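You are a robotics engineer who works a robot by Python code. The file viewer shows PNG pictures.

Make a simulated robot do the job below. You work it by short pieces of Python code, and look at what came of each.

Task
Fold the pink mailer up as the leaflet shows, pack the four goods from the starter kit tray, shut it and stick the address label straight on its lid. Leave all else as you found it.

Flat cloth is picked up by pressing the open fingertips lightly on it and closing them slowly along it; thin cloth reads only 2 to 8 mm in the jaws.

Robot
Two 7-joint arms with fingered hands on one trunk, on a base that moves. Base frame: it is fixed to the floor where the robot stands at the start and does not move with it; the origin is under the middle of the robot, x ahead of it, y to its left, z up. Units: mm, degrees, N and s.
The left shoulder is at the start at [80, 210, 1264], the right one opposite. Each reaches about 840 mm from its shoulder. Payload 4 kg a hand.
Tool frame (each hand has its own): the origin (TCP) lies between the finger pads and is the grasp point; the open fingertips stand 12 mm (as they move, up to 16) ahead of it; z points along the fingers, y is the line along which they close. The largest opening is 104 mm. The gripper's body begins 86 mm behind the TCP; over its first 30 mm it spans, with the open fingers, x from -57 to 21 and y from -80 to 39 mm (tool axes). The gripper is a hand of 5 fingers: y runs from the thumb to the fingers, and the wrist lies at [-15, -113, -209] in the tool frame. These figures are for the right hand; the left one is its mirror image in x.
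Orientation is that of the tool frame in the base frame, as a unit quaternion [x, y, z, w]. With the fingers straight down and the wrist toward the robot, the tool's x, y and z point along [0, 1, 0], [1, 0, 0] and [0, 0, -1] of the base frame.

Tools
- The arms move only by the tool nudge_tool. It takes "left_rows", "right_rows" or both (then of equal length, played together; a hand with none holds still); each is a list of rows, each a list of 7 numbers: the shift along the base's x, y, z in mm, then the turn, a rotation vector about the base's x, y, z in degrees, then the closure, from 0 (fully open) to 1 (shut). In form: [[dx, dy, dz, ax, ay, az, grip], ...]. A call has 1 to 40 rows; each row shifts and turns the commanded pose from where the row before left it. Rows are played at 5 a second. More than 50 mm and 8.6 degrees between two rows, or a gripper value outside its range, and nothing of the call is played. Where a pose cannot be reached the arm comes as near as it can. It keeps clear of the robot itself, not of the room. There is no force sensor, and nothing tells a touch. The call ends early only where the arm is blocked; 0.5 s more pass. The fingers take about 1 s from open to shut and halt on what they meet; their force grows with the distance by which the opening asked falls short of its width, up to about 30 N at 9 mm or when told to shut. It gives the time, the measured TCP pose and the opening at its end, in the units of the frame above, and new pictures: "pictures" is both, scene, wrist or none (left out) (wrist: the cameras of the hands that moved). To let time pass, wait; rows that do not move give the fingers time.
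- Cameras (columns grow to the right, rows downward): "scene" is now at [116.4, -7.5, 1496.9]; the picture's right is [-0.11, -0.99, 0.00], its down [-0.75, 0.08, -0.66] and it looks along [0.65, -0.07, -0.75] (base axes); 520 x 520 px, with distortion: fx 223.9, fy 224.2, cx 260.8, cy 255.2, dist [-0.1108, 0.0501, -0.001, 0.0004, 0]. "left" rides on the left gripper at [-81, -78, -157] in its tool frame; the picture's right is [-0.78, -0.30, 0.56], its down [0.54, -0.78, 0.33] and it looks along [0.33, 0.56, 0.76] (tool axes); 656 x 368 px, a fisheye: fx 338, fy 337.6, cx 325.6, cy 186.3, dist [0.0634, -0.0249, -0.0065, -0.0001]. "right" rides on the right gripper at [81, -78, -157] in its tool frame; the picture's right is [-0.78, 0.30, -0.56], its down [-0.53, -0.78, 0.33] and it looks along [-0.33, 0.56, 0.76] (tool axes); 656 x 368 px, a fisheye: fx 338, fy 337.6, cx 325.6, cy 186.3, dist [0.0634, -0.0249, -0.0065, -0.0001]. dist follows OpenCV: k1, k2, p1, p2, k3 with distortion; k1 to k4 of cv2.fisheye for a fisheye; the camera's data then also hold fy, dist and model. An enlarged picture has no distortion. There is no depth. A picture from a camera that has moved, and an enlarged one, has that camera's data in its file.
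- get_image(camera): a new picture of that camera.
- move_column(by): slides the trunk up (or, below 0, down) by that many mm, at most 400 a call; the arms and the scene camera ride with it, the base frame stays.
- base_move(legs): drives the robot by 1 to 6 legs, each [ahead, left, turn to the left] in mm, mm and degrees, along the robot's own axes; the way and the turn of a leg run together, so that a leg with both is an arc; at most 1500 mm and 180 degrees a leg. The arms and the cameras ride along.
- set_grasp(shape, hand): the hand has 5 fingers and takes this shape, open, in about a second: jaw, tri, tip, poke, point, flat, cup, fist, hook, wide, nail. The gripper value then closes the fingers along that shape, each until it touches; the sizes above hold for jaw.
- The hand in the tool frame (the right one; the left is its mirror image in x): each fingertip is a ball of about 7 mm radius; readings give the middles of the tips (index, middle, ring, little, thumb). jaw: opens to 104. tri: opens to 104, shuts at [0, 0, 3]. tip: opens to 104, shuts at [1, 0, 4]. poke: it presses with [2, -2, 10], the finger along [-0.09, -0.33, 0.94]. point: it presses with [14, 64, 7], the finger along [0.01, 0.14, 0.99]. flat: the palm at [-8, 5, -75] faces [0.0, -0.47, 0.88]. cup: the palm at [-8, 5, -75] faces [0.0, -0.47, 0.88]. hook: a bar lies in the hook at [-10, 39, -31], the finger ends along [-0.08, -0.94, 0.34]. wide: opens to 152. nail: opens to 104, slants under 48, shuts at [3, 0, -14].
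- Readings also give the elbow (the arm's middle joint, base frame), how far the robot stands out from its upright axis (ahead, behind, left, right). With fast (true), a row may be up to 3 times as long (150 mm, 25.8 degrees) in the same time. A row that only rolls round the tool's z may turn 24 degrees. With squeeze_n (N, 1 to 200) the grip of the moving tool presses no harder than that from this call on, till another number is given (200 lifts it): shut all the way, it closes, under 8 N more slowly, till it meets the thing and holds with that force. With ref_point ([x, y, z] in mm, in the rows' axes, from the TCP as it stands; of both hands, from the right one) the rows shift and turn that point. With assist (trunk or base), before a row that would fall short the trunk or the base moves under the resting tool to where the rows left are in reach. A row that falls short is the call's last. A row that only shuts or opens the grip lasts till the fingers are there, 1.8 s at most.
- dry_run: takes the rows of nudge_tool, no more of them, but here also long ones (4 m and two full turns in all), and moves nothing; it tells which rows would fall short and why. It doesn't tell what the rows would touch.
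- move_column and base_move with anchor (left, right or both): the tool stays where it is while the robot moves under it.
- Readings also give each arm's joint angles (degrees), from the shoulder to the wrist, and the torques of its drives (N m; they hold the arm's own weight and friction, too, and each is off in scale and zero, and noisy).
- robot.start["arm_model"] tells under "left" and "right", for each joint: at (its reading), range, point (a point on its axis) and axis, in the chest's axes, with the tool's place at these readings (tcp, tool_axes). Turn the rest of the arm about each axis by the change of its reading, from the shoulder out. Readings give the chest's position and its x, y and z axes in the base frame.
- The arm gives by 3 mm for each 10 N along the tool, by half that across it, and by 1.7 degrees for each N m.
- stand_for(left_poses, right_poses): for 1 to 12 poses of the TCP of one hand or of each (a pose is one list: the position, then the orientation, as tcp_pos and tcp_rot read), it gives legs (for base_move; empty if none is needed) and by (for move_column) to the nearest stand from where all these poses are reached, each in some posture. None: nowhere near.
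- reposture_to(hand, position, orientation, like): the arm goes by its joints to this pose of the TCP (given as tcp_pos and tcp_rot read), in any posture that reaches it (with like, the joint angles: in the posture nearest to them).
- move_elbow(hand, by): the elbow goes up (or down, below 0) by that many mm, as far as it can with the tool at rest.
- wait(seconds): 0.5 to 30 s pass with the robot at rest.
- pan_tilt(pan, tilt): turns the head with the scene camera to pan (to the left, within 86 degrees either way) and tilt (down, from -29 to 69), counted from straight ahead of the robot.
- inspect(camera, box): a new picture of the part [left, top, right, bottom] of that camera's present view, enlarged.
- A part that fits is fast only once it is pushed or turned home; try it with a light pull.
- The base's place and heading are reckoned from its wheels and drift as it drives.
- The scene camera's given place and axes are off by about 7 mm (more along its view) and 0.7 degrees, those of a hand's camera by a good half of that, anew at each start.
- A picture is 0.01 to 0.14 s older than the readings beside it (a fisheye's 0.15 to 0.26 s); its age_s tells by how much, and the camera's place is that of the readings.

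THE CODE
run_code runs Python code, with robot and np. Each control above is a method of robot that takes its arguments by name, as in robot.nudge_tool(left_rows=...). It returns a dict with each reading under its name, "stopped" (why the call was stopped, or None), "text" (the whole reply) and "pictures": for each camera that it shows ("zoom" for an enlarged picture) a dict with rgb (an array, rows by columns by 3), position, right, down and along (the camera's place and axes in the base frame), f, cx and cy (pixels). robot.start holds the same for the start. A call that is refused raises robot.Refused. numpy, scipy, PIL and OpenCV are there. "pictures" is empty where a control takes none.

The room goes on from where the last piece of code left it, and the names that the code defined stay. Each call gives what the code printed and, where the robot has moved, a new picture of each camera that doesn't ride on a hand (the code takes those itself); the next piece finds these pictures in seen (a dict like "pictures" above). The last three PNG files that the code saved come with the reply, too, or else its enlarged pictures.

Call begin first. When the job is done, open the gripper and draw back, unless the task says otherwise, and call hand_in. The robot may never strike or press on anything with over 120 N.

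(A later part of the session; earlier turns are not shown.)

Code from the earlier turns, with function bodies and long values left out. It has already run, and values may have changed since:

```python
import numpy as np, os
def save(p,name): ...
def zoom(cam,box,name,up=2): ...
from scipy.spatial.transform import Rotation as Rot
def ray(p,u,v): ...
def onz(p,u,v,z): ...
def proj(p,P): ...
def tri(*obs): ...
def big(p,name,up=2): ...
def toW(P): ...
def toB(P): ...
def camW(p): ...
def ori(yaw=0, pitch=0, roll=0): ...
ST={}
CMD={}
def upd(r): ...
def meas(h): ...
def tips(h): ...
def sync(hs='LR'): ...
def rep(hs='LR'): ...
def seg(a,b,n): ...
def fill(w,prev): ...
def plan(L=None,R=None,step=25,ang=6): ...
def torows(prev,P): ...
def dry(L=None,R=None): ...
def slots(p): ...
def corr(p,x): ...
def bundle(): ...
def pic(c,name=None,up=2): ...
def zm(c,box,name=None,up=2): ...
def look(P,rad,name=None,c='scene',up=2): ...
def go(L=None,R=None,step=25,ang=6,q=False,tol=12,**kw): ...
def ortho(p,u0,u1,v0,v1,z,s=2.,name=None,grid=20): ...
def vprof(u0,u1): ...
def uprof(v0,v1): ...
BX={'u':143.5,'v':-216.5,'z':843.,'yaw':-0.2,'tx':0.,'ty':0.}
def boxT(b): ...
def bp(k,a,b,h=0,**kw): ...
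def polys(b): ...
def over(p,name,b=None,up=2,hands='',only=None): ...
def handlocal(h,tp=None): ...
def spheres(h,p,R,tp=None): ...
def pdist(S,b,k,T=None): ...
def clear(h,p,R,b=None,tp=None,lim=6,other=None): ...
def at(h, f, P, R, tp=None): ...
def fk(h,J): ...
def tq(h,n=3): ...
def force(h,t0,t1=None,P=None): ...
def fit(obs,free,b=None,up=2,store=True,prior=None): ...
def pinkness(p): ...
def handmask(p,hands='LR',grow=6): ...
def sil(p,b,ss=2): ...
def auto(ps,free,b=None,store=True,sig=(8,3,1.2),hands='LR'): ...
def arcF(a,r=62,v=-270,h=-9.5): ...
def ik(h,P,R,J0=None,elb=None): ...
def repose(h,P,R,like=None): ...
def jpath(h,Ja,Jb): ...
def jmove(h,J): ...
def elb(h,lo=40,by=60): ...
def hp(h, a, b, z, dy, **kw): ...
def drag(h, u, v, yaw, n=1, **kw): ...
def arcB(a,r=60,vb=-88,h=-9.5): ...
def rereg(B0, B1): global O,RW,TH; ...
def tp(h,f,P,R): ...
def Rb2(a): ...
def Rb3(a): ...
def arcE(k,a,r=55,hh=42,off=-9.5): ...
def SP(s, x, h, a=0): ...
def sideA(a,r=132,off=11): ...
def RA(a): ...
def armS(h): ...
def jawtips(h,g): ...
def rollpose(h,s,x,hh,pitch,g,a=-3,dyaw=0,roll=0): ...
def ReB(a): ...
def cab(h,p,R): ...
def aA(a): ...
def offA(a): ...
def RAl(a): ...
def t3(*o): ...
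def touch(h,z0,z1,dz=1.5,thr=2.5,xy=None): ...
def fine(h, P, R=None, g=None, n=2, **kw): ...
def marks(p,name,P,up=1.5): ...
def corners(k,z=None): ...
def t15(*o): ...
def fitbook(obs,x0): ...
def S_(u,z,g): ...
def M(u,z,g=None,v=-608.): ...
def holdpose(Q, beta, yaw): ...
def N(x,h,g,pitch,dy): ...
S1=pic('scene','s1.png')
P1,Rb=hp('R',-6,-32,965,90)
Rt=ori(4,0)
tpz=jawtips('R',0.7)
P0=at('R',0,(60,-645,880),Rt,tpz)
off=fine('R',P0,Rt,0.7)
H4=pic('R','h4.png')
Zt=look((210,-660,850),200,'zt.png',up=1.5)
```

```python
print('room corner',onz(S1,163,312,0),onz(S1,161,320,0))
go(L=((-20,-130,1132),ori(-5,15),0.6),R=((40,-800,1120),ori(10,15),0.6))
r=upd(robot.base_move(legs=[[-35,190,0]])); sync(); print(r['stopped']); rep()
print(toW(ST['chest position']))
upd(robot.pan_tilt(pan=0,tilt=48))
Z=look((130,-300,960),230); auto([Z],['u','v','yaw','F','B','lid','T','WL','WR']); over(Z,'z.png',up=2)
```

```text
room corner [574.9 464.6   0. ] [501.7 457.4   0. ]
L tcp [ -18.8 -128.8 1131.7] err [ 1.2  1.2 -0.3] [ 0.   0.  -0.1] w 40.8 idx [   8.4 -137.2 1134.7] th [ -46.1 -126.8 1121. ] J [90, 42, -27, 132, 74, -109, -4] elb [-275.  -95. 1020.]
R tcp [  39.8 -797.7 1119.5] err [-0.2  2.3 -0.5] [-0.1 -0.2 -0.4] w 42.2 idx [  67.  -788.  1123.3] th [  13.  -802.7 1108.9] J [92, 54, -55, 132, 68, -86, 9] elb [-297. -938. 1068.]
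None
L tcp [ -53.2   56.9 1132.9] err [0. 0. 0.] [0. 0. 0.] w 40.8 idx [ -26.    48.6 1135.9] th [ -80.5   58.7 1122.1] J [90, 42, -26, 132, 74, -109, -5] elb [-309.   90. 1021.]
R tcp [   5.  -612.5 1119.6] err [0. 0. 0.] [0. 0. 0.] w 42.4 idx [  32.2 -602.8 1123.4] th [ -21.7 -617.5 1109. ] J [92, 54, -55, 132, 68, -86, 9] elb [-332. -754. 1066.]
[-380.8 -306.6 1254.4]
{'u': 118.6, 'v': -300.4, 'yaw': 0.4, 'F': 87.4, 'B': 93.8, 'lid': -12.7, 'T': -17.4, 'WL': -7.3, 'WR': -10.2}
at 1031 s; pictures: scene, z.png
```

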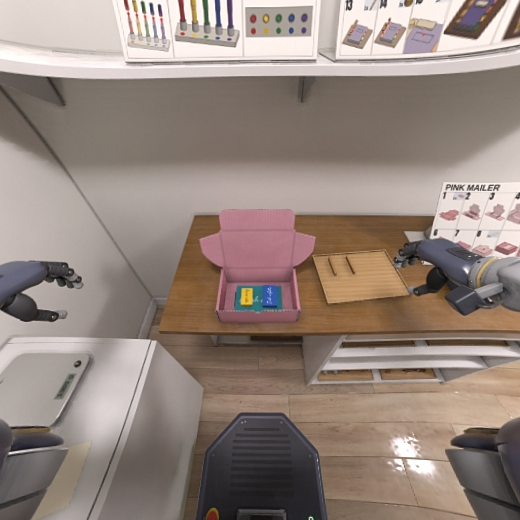

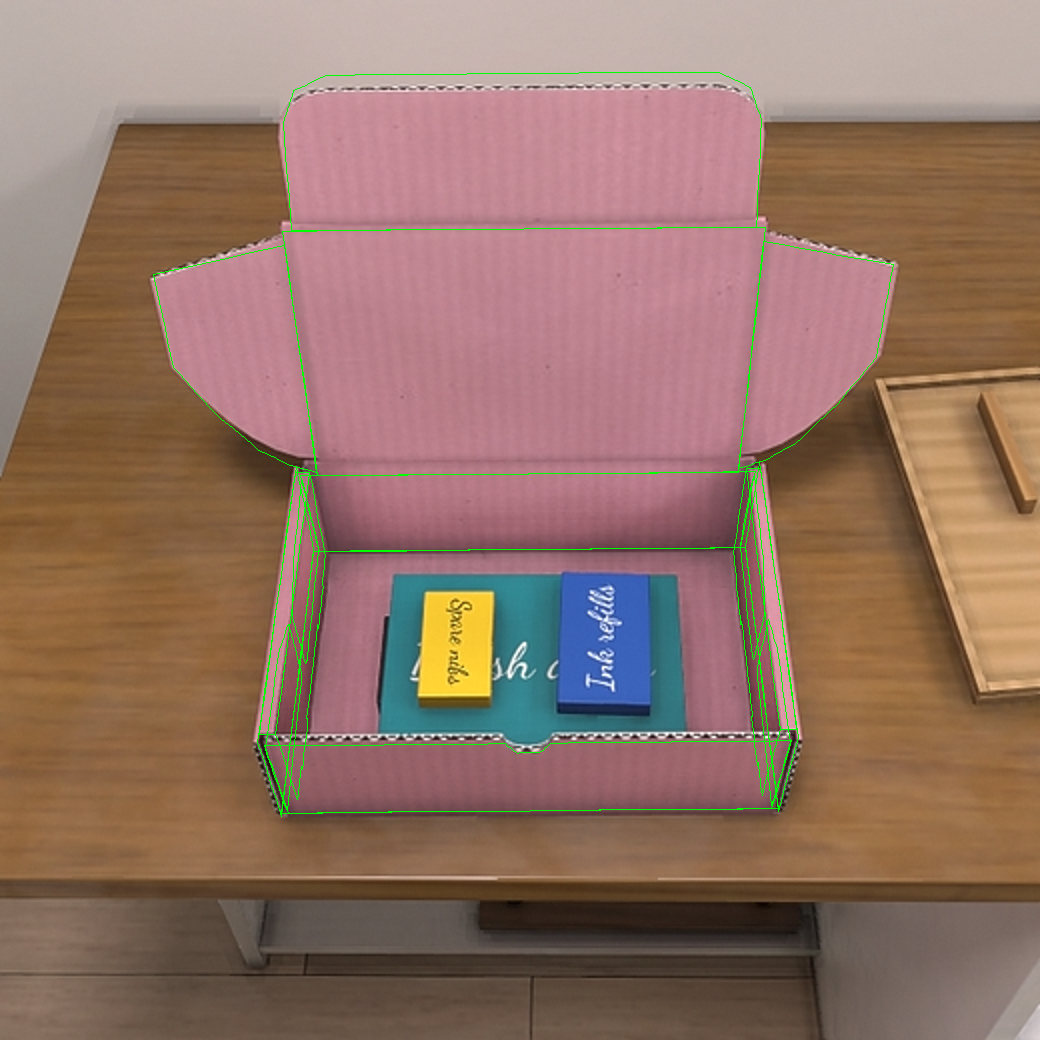

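```python
BX.update(B=86,lid=-1.5,T=0,WL=0,WR=0,yaw=0.7)
def hs(h,hd,tilt=0,roll=0):
    # handshake pose: fingers horizontal, heading hd inward, index on top; tilt>0 fingers dip down (about tool y)
    s=1 if h=='R' else -1; a=np.radians(hd)
    z=np.array([np.cos(a),s*np.sin(a),0]); y=np.array([np.sin(a),-s*np.cos(a),0]); R=np.c_[np.cross(y,z),y,z]
    return R@Rot.from_euler('y',-s*tilt,degrees=True).as_matrix()@Rot.from_euler('z',s*roll,degrees=True).as_matrix()
print(hs('R',90,20).round(2),hs('L',90,20).round(2))
for h,s in (('R',-1),('L',1)):
    for hd,P in ((90,(205,160,1015)),(70,(205,160,1015)),(55,(160,75,1015))):
        for t in (0,20,35):
            J,e=ik(h,np.array([P[0],-300+s*P[1],P[2]]),hs(h,hd,t)); print(h,hd,t,J.round(),round(e,1),fk(h,J)[0][3].round())
A=pic('L'); B_=pic('R'); over(A,'a.png',up=2); over(B_,'b.png',up=2); over(Z,'z.png')
```

```text
[[ 0.   1.   0. ]
 [ 0.3 -0.   0.9]
 [ 0.9  0.  -0.3]] [[-0.   1.   0. ]
 [ 0.3  0.  -0.9]
 [-0.9  0.  -0.3]]
R 90 0 [ 57.  53. -90.  62. -17.  46. 157.] 0.0 [-193. -731. 1074.]
R 90 20 [ 59.  53. -79.  73. 119. -43.   3.] 0.0 [-201. -731. 1069.]
R 90 35 [ 56.  53. -72.  79.  91. -48.  20.] 0.0 [-191. -726. 1069.]
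R 70 0 [  67.   54. -106.   81.   30.   20.  114.] 0.0 [-228. -753. 1083.]
R 70 20 [ 68.  54. -95.  91.  79. -14.  51.] 0.0 [-236. -752. 1078.]
R 70 35 [ 64.  53. -85.  95.  53. -35.  67.] 0.0 [-218. -741. 1072.]
R 55 0 [  90.   16. -112.   99.  -53.   -7.  157.] 0.0 [-324. -608.  967.]
R 55 20 [  58.   54. -110.  109.  -22.  -43.  157.] 0.0 [-193. -739. 1083.]
R 55 35 [ 52.  54. -98. 111.   2. -57. 129.] 0.0 [-170. -723. 1080.]
L 90 0 [ 59.  54. -90.  60. -17.  49. 157.] 0.0 [-195.  118. 1078.]
L 90 20 [ 60.  52. -77.  71. 120. -46.   1.] 0.0 [-204.  115. 1069.]
L 90 35 [ 58.  53. -71.  78.  93. -50.  17.] 0.0 [-196.  111. 1069.]
L 70 0 [  70.   54. -106.   80.   23.   22.  121.] 0.0 [-235.  139. 1084.]
L 70 20 [ 71.  54. -94.  90.  90. -16.  40.] 0.0 [-243.  137. 1078.]
L 70 35 [ 66.  53. -84.  95.  58. -35.  62.] 0.0 [-226.  127. 1072.]
L 55 0 [  93.   18. -114.   99.  -51.   -5.  157.] 0.0 [-328.    0.  972.]
L 55 20 [  63.   55. -112.  109.  -22.  -40.  157.] 0.0 [-205.  131. 1088.]
L 55 35 [  56.   54. -100.  112.    3.  -54.  127.] 0.0 [-183.  116. 1083.]
at 1032 s; pictures: scene, a.png, b.png, z.png
```

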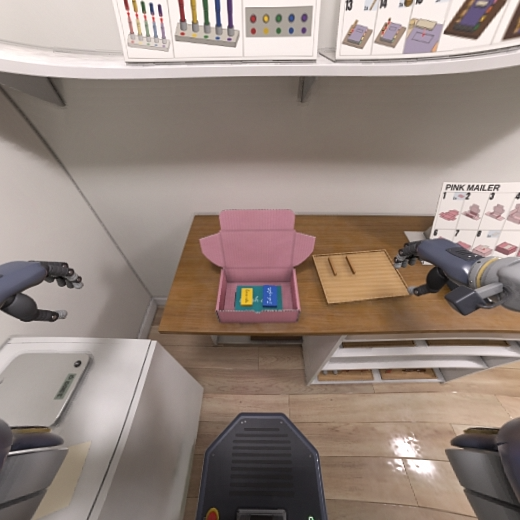

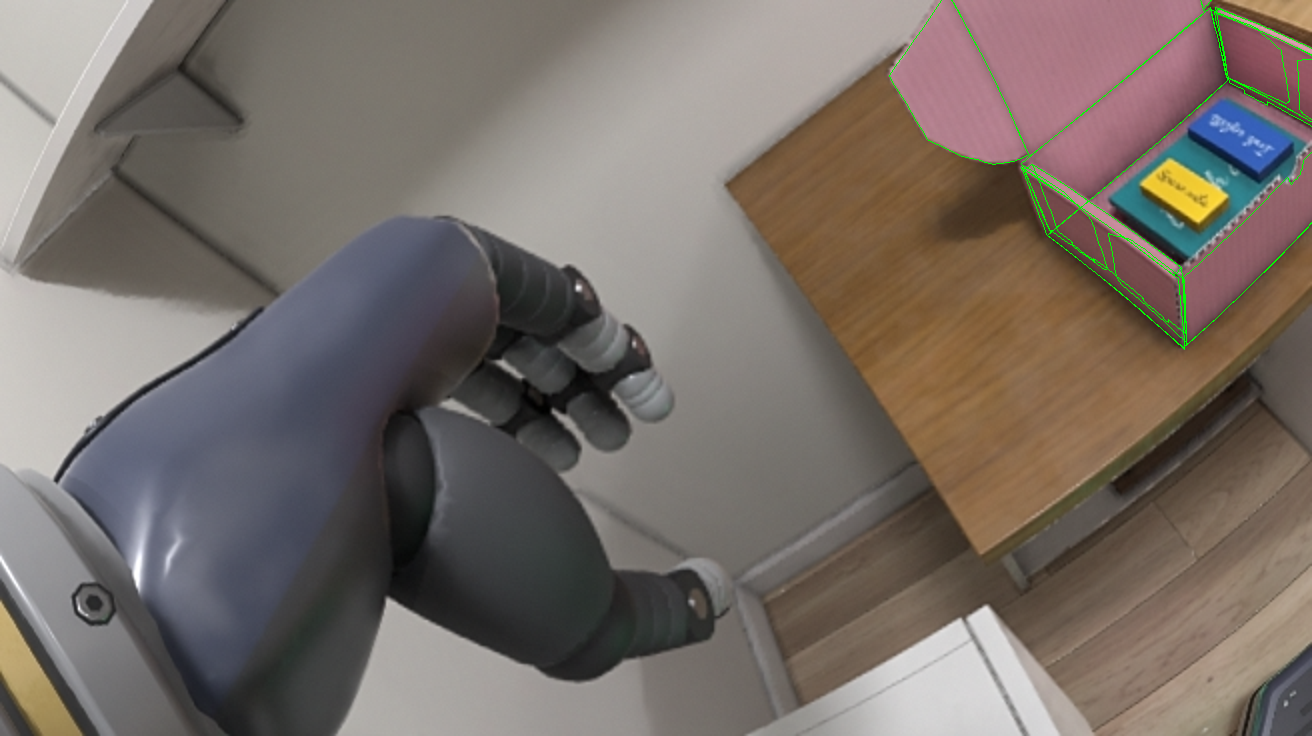

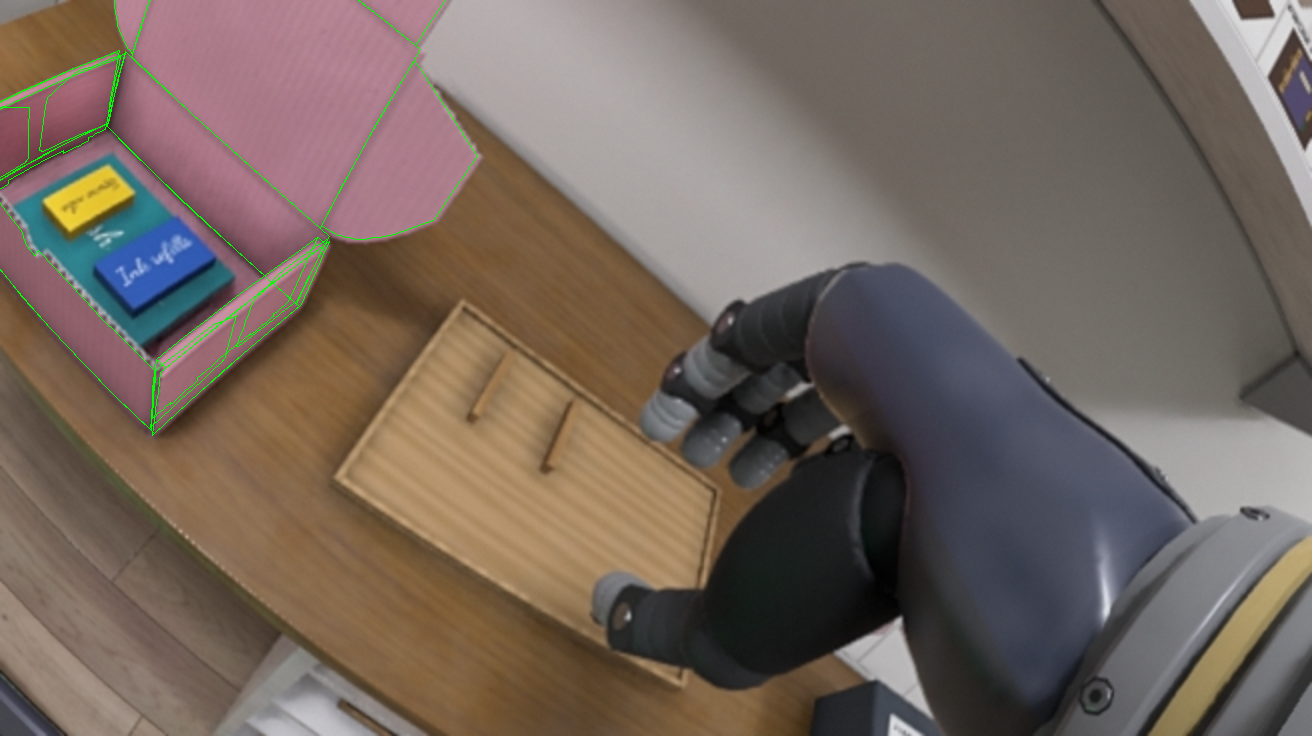

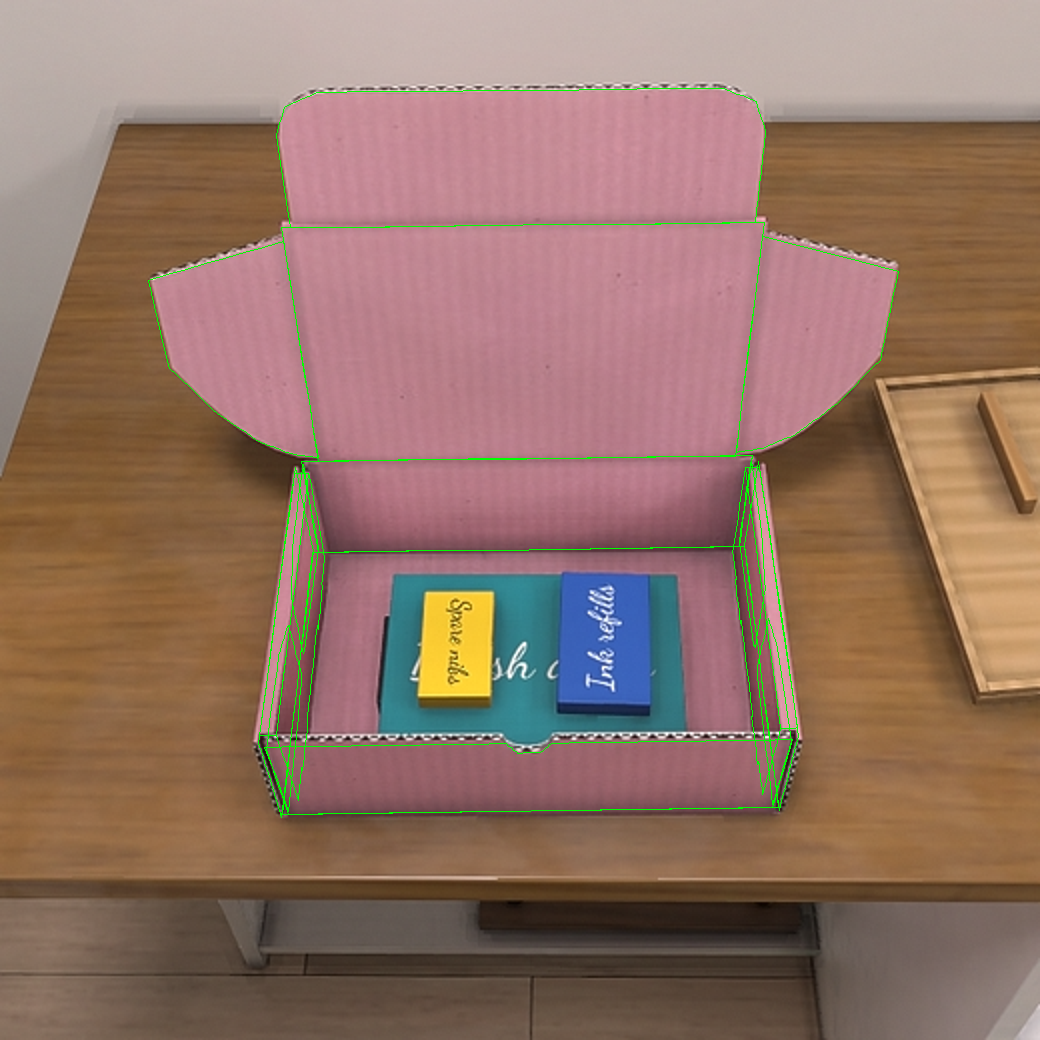

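```python
upd(robot.set_grasp(shape='point',hand='left')); upd(robot.set_grasp(shape='point',hand='right'))
CMD['L'][2]=0;CMD['R'][2]=0
go(L=(None,None,0.6),R=(None,None,0.6)); upd(robot.wait(seconds=0.5))
TPL=np.array(ST['left_fingertips']); TPR=np.array(ST['right_fingertips']); print(TPL,TPR)
def anv(s,vb=5,h=8.5): return bp('lid',148.5+s,vb,h)
def psh(phi,r=54,vb=-5,h=-8.5): return bp('T',295.5+r,vb,h,T=phi)
path=[(0,128),(25,128),(50,115),(75,95),(100,85)]
for hd,t,ro in [(50,15,0),(50,15,25),(50,15,-25),(40,15,-30),(45,20,-40),(55,20,-30)]:
    R=hs('L',hd,t,ro); out=[]
    for phi,s in path:
        P=at('L',0,anv(s),R,TPL); out.append(clear('L',P,R,b={'T':phi},tp=TPL,lim=8).replace('lid:idx8:1','').replace('lid:idx8:0',''))
    print(hd,t,ro,R[:,1].round(2),out,[ik('L',at('L',0,anv(s),R,TPL),R)[0].round() for s in (128,85)])
```

```text
L tcp [ -55.3   56.5 1131.2] err [-2.2 -0.4 -1.7] [ 0.1 -0.1 -0.1] w 95.7 idx [   4.9   37.  1148.6] th [ -34.1   36.7 1165.9] J [90, 42, -26, 132, 74, -109, -5] elb [-313.   89. 1020.]
R tcp [   5.9 -613.5 1119.6] err [ 0.9 -1.   0. ] [-0.  0.  0.] w 0.0 idx [  63.8 -589.4 1135.3] th [  24.  -592.7 1153.1] J [92, 54, -55, 132, 68, -86, 9] elb [-332. -753. 1069.]
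[[-14.2  64.1  -0.8]
 [  8.6  -8.3 -56.9]
 [ 24.8  -9.9 -62.4]
 [ 37.2  -9.2 -67.5]
 [-17.8  31.1 -27.6]] [[ 14.   63.1   0.9]
 [ -9.9  -7.3 -56.9]
 [-24.8  -9.2 -62.6]
 [-37.3 -10.2 -67.4]
 [ 17.4  29.4 -26.7]]
50 15 0 [0.8 0.6 0. ] ['', '', '', '', ''] [array([ 37.,  40., -99., 105., -33., -60., 158.]), array([  43.,   30., -101.,   99.,  -43.,  -52.,  158.])]
50 15 25 [ 0.6  0.7 -0.4] ['', '', '', '', ''] [array([ 26.,  42., -80., 108.,  -7., -73., 157.]), array([ 30.,  35., -84., 105., -15., -66., 158.])]
50 15 -25 [0.8 0.5 0.4] ['', '', '', '', 'F:palm:2 '] [array([  52.,   30., -106.,   96.,  -69.,  -38.,  159.]), array([ 28.,  -4., -51.,  89.,  43.,   8.,  15.])]
40 15 -30 [0.7 0.6 0.5] ['', '', '', 'F:palm:5 ', 'F:palm:-5 '] [array([  39.,   34., -105.,   91.,  -68.,  -57.,  159.]), array([  44.,   22., -102.,   84.,  -83.,  -49.,  165.])]
45 20 -40 [0.7 0.4 0.6] ['', '', '', '', 'F:wrist:2 '] [array([  47.,   42., -113.,   93.,  -69.,  -48.,  158.]), array([  52.,   31., -111.,   86.,  -86.,  -41.,  165.])]
55 20 -30 [0.8 0.4 0.5] ['', '', '', '', ''] [array([  55.,   39., -110.,   97.,  -65.,  -32.,  158.]), array([ 31.,  -4., -47.,  91., 105.,  -9., -53.])]
at 1042 s; pictures: scene
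```

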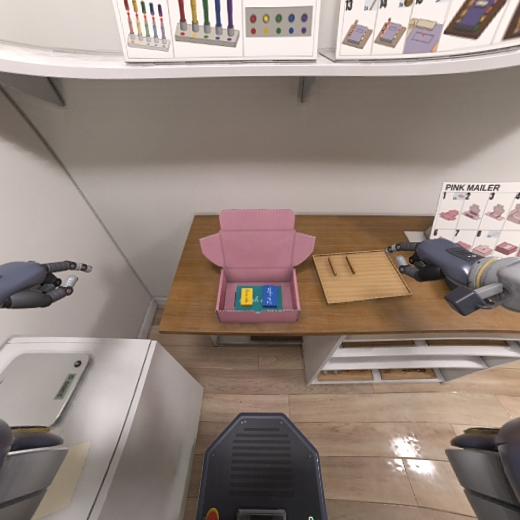

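```python
for hd,t,ro in [(65,20,0),(65,20,20),(75,20,0),(75,25,15),(60,25,0),(60,30,0)]:
    R=hs('L',hd,t,ro); out=[]
    for phi,s in path:
        P=at('L',0,anv(s),R,TPL); out.append(clear('L',P,R,b={'T':phi},tp=TPL,lim=10))
    print(hd,t,ro,out)
    for J0 in ([60,50,-90,90,30,-40,100],[40,20,-60,90,80,-30,0]):
        print('    ',[ik('L',at('L',0,anv(s),R,TPL),R,J0=np.array(J0,float))[0].round() for s in (128,85)])
RA=hs('L',65,22,0)
for yaw,pit in [(0,0),(25,0),(25,-10),(40,0)]:
    out=[]
    for phi,s in path:
        R=ori(yaw,pit+phi*0.15); P=at('R',0,psh(phi),R,TPR)
        out.append(clear('R',P,R,b={'T':phi},tp=TPR,lim=6,other=spheres('L',at('L',0,anv(s),RA,TPL),RA,TPL)))
    print(yaw,pit,out,ik('R',at('R',0,psh(0),ori(yaw,pit),TPR),ori(yaw,pit))[0].round(),ik('R',P,R)[0].round())
```

```text
65 20 0 ['lid:idx8:1', 'lid:idx8:1', 'lid:idx8:1', 'lid:idx8:1', 'lid:idx8:1']
     [array([  48.,   54., -106.,  108.,  -16.,  -41.,  151.]), array([  51.,   49., -111.,  103.,  -27.,  -38.,  157.])]
     [array([  48.,   54., -106.,  108.,  -16.,  -41.,  151.]), array([ 50.,   1., -69., 103.,  14., -30.,  64.])]
65 20 20 ['lid:idx8:1', 'lid:idx8:1', 'lid:idx8:1', 'lid:idx8:1', 'lid:idx8:1']
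     [array([ 41.,  54., -91., 111.,  10., -56., 145.]), array([  43.,   54., -100.,  108.,    2.,  -51.,  154.])]
     [array([ 41.,  54., -91., 111.,  10., -56., 145.]), array([  43.,   54., -100.,  108.,    2.,  -51.,  154.])]
75 20 0 ['lid:idx8:1', 'lid:idx8:1', 'lid:idx8:1', 'lid:idx8:1', 'lid:idx8:1']
     [array([  55.,   54., -104.,  106.,    0.,  -24.,  132.]), array([  55.,   55., -111.,  101.,  -22.,  -21.,  155.])]
     [array([  55.,   54., -104.,  106.,    0.,  -24.,  132.]), array([  55.,   55., -111.,  101.,  -22.,  -21.,  155.])]
75 25 15 ['lid:idx8:1', 'lid:idx8:1', 'lid:idx8:1', 'lid:idx8:1', 'lid:idx8:1 T:palm:5']
     [array([ 47.,  54., -90., 110.,  25., -47., 120.]), array([ 50.,  54., -99., 107.,  16., -40., 128.])]
     [array([ 47.,  54., -90., 110.,  25., -47., 120.]), array([ 50.,  54., -99., 107.,  16., -40., 128.])]
60 25 0 ['lid:idx8:1', 'lid:idx8:1', 'lid:idx8:0', 'lid:idx8:0', 'lid:idx8:0']
     [array([  42.,   54., -102.,  110.,  -11.,  -54.,  146.]), array([  43.,   53., -110.,  105.,  -20.,  -52.,  156.])]
     [array([  42.,   54., -102.,  110.,  -11.,  -54.,  146.]), array([  43.,   53., -110.,  105.,  -20.,  -52.,  156.])]
60 30 0 ['lid:idx8:1', 'lid:idx8:1', 'lid:idx8:1', 'lid:idx8:1', 'lid:idx8:1']
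     [array([ 40.,  54., -97., 110.,  -4., -59., 137.]), array([  41.,   53., -106.,  106.,  -12.,  -55.,  146.])]
     [array([ 40.,  54., -97., 110.,  -4., -59., 137.]), array([  41.,   53., -106.,  106.,  -12.,  -55.,  146.])]
0 0 ['T:idx7:-3', 'T:idx8:0', 'T:idx8:0', 'T:idx8:1', 'T:idx8:1 other:cam-cam:16'] [  10.   78.  -61.   87.   39. -101.   58.] [  16.   62.  -77.  112.   14. -101.   72.]
25 0 ['T:idx7:-3', 'T:idx8:0', 'T:idx8:0', 'T:idx8:1', 'T:idx8:1'] [ 12.  67. -44.  87.  41. -96.  21.] [ 35.  55. -73. 115.  29. -76.  38.]
25 -10 ['T:idx7:-1', 'T:idx8:0', 'T:idx8:0', 'T:idx8:1', 'T:idx8:1'] [  10.   77.  -47.   75.   50. -100.   21.] [ 26.  58. -62. 108.  37. -89.  33.]
40 0 ['T:idx7:-2', 'T:idx8:0', 'T:idx8:0', 'T:idx8:1', 'T:idx8:1'] [ 15.  68. -42.  81.  51. -92.   2.] [ 41.  55. -69. 109.  48. -67.  13.]
at 1042 s; pictures: none, as the robot has not moved
```

```python
RA=hs('L',72,22,5); RP=lambda phi: ori(25,-5+phi*0.15)
PA=at('L',0,anv(128),RA,TPL); PP=at('R',0,psh(0),RP(0),TPR); print(PA,PP)
wl=[((20,-100,1100),hs('L',60,45,-20)),(PA+[-70,40,0],RA)]
wr=[((80,-450,1200),ori(25,5)),(PP+[25,0,60],RP(0))]
if dry(L=wl+[(PA,RA)]) and dry(R=wr+[(PP,RP(0))]):
    go(L=wl); go(R=wr)
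Z=look((150,-300,1030),230); over(Z,'z.png',up=2,hands='LR')
```

```text
[ 140.3 -312.2 1035.8] [ 176.  -343.3 1121.5]
DRY: every row is in reach
DRY: every row is in reach
L tcp [  68.7 -271.2 1034.7] err [-1.6  0.9 -1.1] [ 0.2 -0.2 -0.4] w 95.7 idx [ 131.4 -253.9 1043.2] th [  93.3 -242.6 1058.3] J [61, -16, -58, 123, 32, -60, 35] elb [-361. -171.  969.]
R tcp [ 202.6 -341.4 1180.2] err [ 1.6  1.9 -1.3] [-0.1  0.3  0.1] w 0.0 idx [ 253.5 -302.1 1173.5] th [ 224.  -312.2 1204.1] J [17, 94, -63, 71, 70, -88, 25] elb [ -22. -623. 1264.]
at 1049 s; pictures: scene, z.png
```

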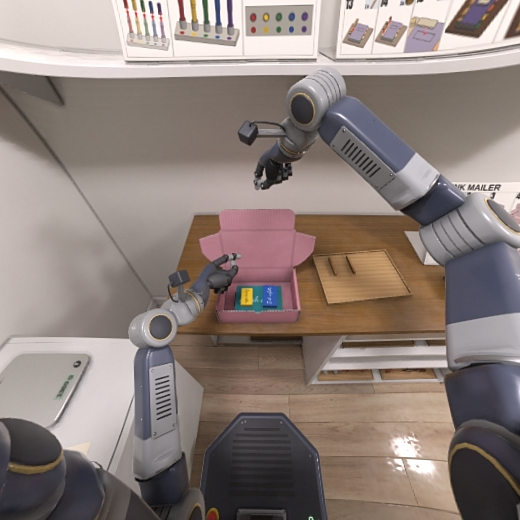

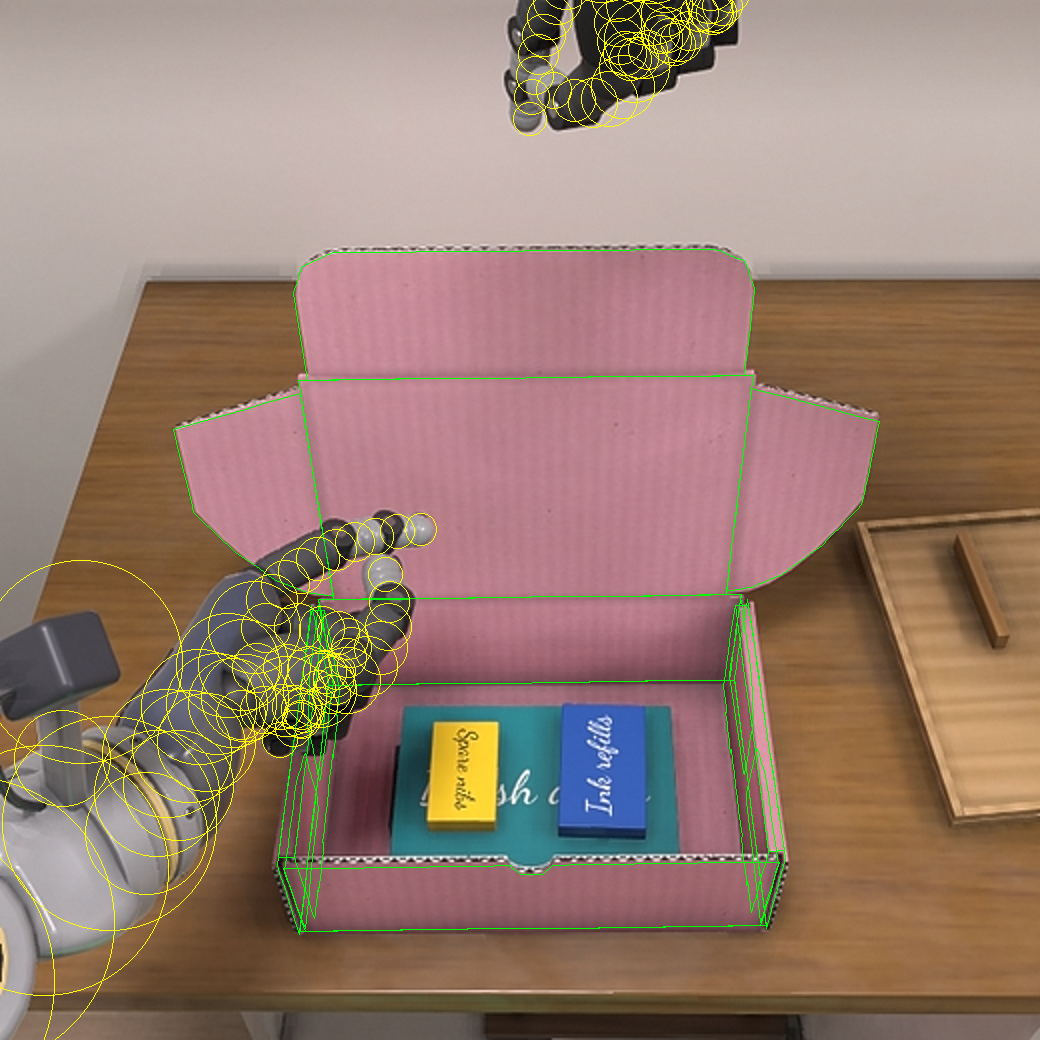

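```python
offL=fine('L',PA+[-8,0,0],RA,step=12); offR=fine('R',PP+[15,0,0],RP(0),step=12); print(offL,offR)
go(L=(PA+offL,RA),R=(PP+offR+[4,0,0],RP(0)),step=5,q=True)
def sA(phi): return np.interp(phi,[p[0] for p in path],[p[1] for p in path])
def foldT(a,b,n):
    ph=np.linspace(a,b,n+1)[1:]
    go(L=[(at('L',0,anv(sA(p)),RA,TPL)+offL,RA) for p in ph],R=[(at('R',0,psh(p),RP(p),TPR)+offR,RP(p)) for p in ph],step=6)
foldT(0,45,9)
Z=look((150,-300,1000),230); A=pic('L'); B_=pic('R'); b={**BX,'T':45}; over(Z,'z.png',b=b); over(A,'a.png',b=b); over(B_,'b.png',b=b)
```

```text
[0.3 1.3 0.4] [0. 0. 0.]
L tcp [ 136.7 -311.8 1028.8] err [-2.8 -0.9  2.9] [ 0.  -0.5  0. ] w 0.0 idx [ 195.9 -297.1 1036.9] th [ 161.  -282.9 1052.4] J [50, 17, -73, 109, 22, -43, 76] elb [-266.  -24.  967.]
R tcp [ 136.7 -344.5 1109.3] err [ 2.4 -0.5  1.1] [ 0.1  0.  -0.4] w 0.0 idx [ 191.7 -304.3 1112.9] th [ 155.4 -316.8 1137. ] J [28, 82, -70, 99, 59, -82, 41] elb [ -53. -674. 1204.]
at 1061 s; pictures: scene, z.png, a.png, b.png
```

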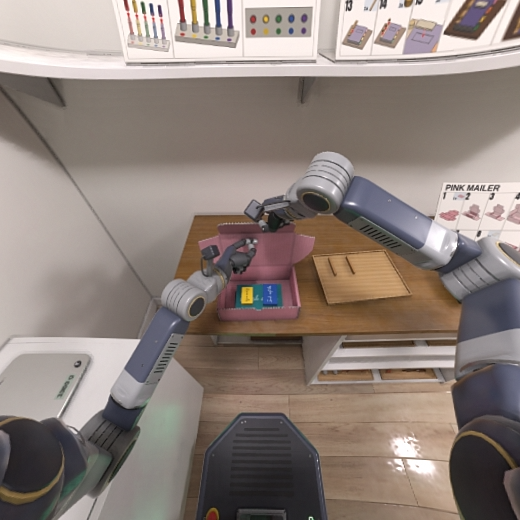

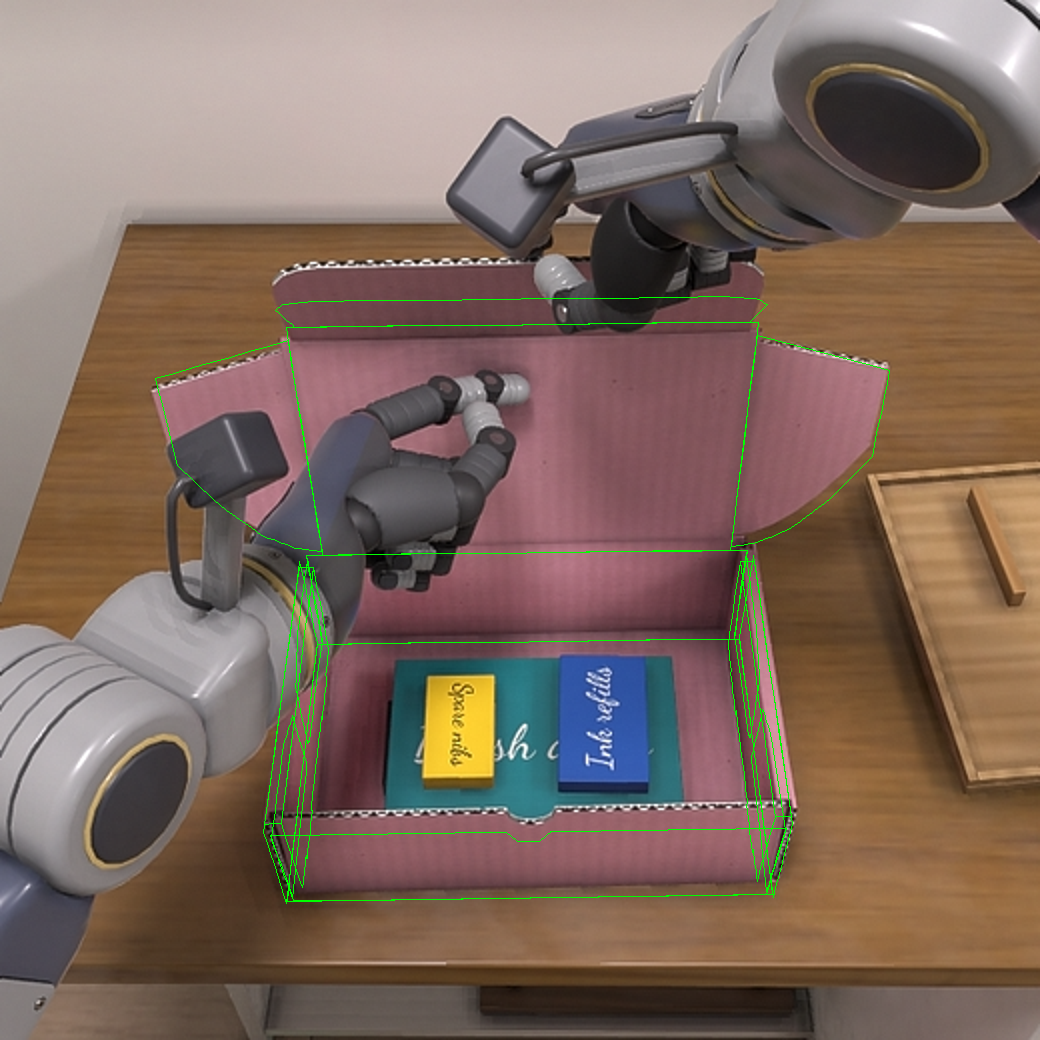

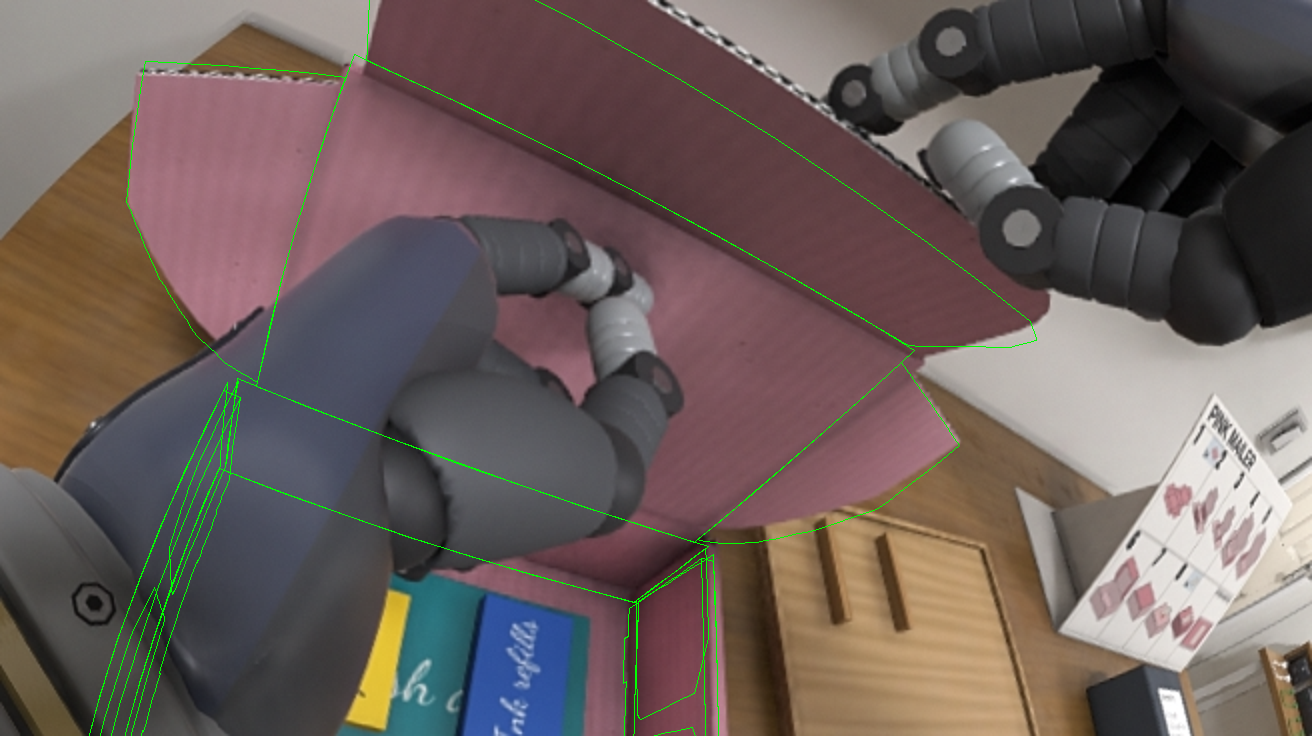

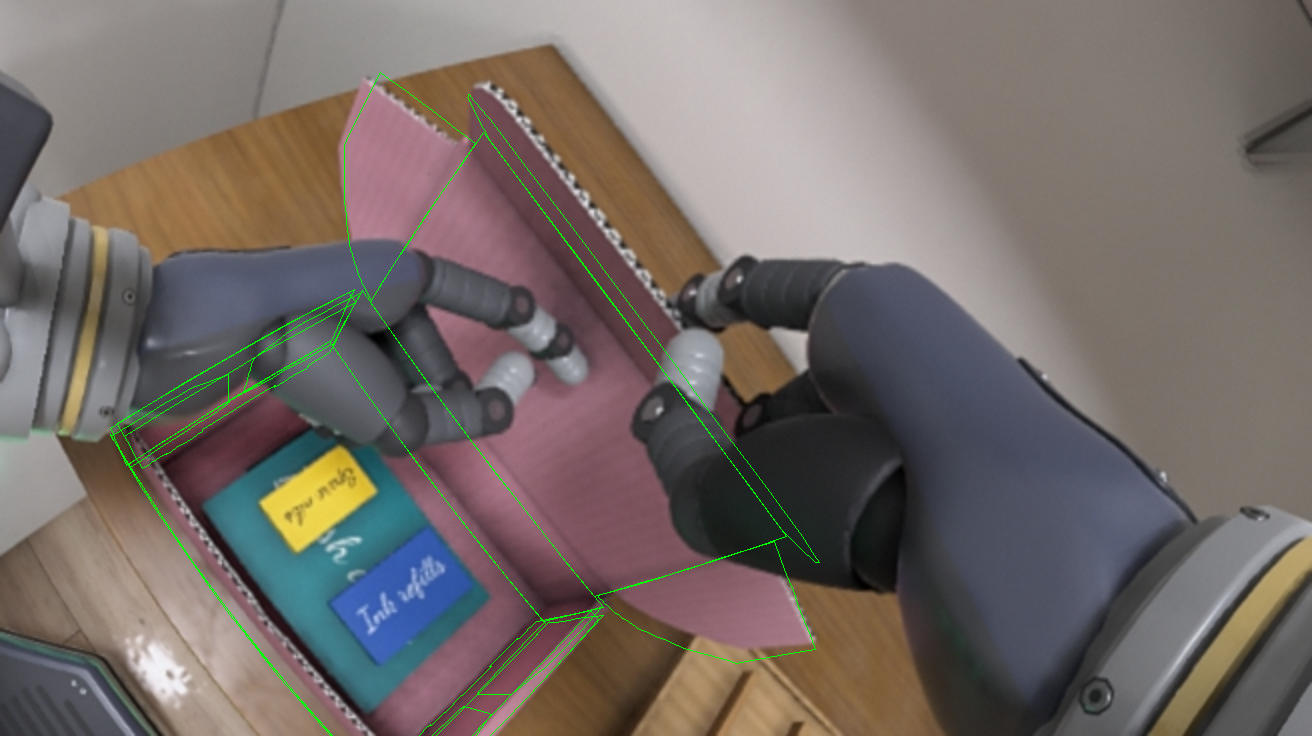

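```python
obs=[(Z,'WL',267,170.5,154,391),(Z,'WR',267,-170.5,887,369),(Z,'F',-148.5,115,273,821),(Z,'F',-148.5,-115,790,803),(Z,'T',363.5,83,315,266),(Z,'F',-75.5,115,293,893),(Z,'F',-75.5,-115,772,885),
(A,'WL',267,170.5,138,73),(A,'WR',267,-170.5,957,442),(A,'lid',295.5,106.5,350,70),(A,'lid',295.5,-106.5,922,365),
(B_,'WL',267,170.5,366,80),(B_,'WR',267,-170.5,814,645),(B_,'T',363.5,83,497,92)]
b=fit(obs,['u','v','yaw','lid','T','B','ty'],b={**BX,'T':30},store=False)
over(Z,'z.png',b=b); over(A,'a.png',b=b); over(B_,'b.png',b=b)
print(ST['left_fingertips'][0],ST['right_fingertips'][0])
T=boxT(b)
for h,k in (('L','lid'),('R','T')): print(h,((tips(h)[0]-T[k][:3,3])@T[k][:3,:3]).round(1))
```

```text
{'u': 124.5, 'v': -301.3, 'yaw': 1.6, 'lid': 9.5, 'T': 25.0, 'B': 82.3, 'ty': 0.6} res 7.7
[-13.4, 62.3, -0.4] [14.3, 63.0, -0.1]
L [269.7   4.    9.8]
R [349.1  -5.7  -5.9]
at 1061 s; pictures: z.png, a.png, b.png
```

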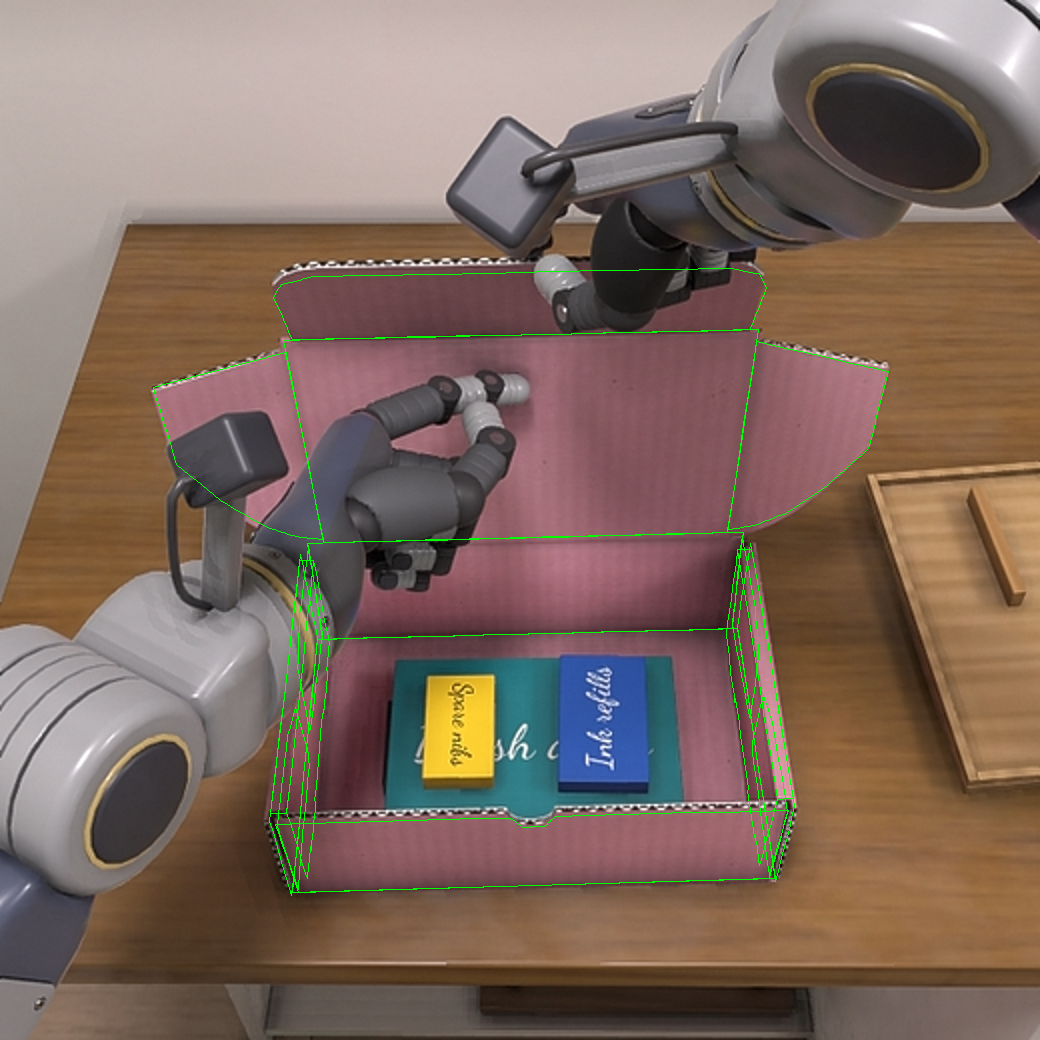

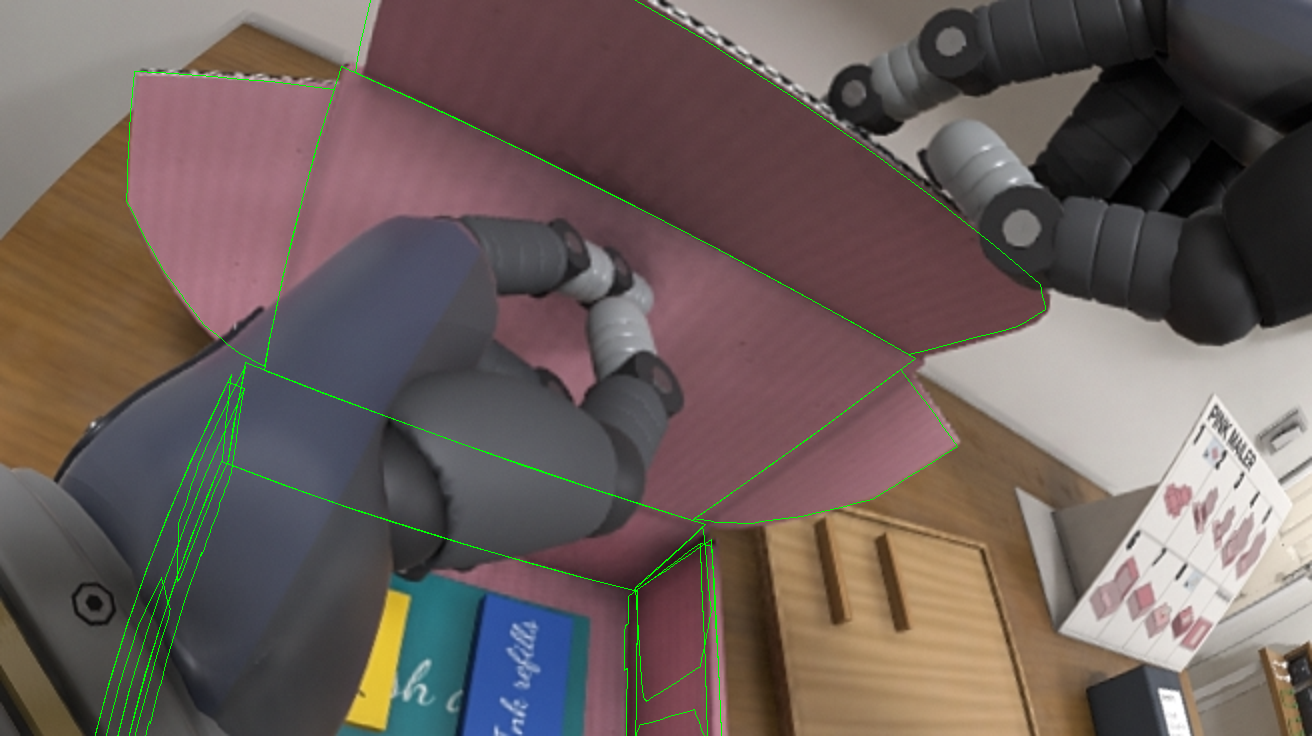

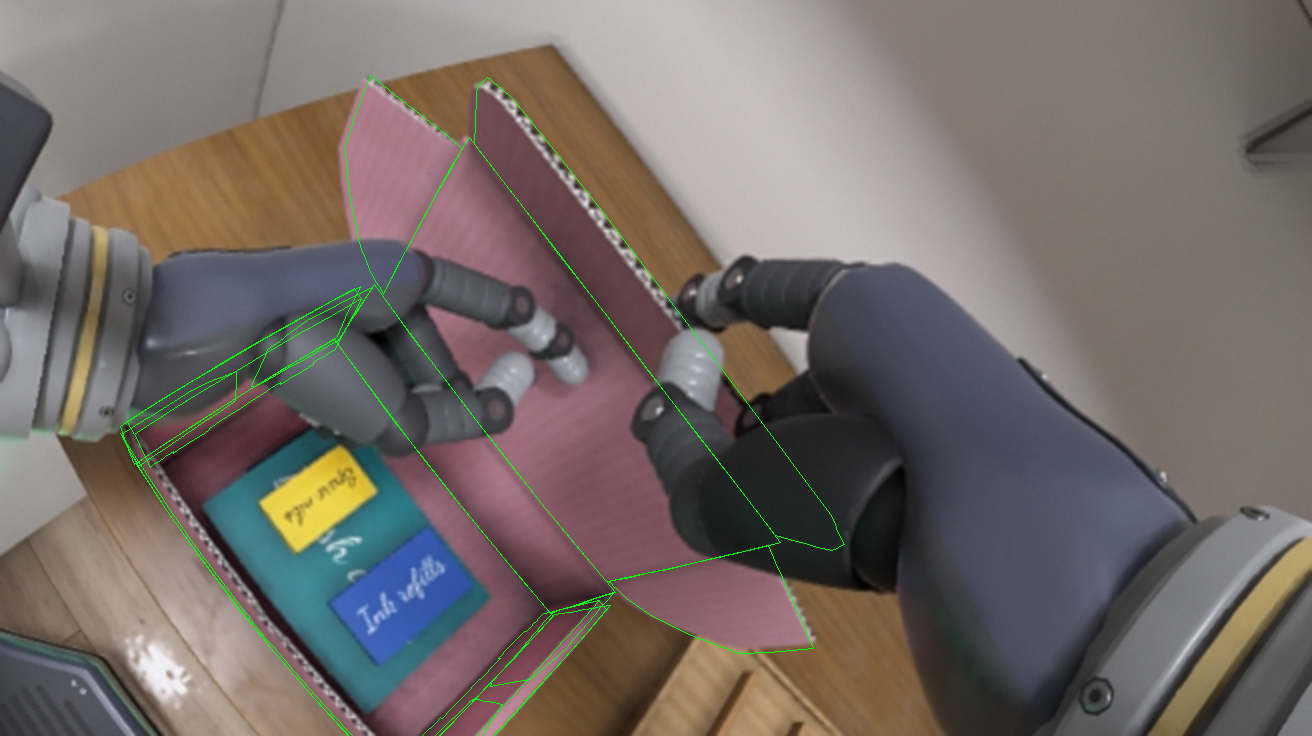

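```python
BX.update(b); BX.update(ty=0,B=82,lid=9.2)
path=[(0,121),(25,121),(50,119),(75,102),(100,88),(110,84)]
def foldT(a,b,n,fade=0.5):
    oL=CMD['L'][0]-at('L',0,anv(sA(a)),RA,TPL); oR=CMD['R'][0]-at('R',0,psh(a),RP(a+20),TPR); print(oL.round(1),oR.round(1))
    ph=np.linspace(a,b,n+1)[1:]; k=1-fade*np.linspace(0,1,n+1)[1:]
    WL_=[(at('L',0,anv(sA(p)),RA,TPL)+oL,RA) for p in ph]; WR_=[(at('R',0,psh(p),RP(p+20),TPR)+oR*q,RP(p+20)) for p,q in zip(ph,k)]
    for i in (n//2,n-1): print(ph[i],clear('L',*WL_[i],b={'T':ph[i]},tp=TPL,lim=8),'|',clear('R',*WR_[i],b={'T':ph[i]},tp=TPR,other=spheres('L',*WL_[i],TPL)))
    go(L=WL_,R=WR_,step=6)
foldT(25,65,8)
def three(b=None,c=(150,-300,1000),rad=230):
    global Z,A,B_
    Z=look(c,rad); A=pic('L'); B_=pic('R'); show(b)
def show(b=None):
    b={**BX,**(b or {})}; over(Z,'z.png',b=b); over(A,'a.png',b=b); over(B_,'b.png',b=b)
three({'T':65})
```

```text
[ 3.2  1.  -2. ] [-5.5 -0.2 -5.2]
50.0 lid:idx8:-3 | T:idx8:-5
65.0 lid:idx8:-3 | T:idx8:-3
L tcp [ 137.6 -311.2 1014.2] err [-2.2 -0.3  0.5] [ 0.2 -0.1 -0.2] w 0.0 idx [ 200.4 -293.4 1024. ] th [ 162.2 -282.5 1037.7] J [52, 15, -74, 108, 22, -42, 73] elb [-272.  -31.  964.]
R tcp [ 108.5 -344.1 1084.4] err [0.9 0.4 2.8] [ 0.4 -0.5 -0.1] w 96.1 idx [ 158.8 -306.6 1093.2] th [ 124.1 -317.8 1115.2] J [34, 76, -75, 111, 48, -78, 48] elb [ -75. -696. 1177.]
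at 1064 s; pictures: scene, z.png, a.png, b.png
```

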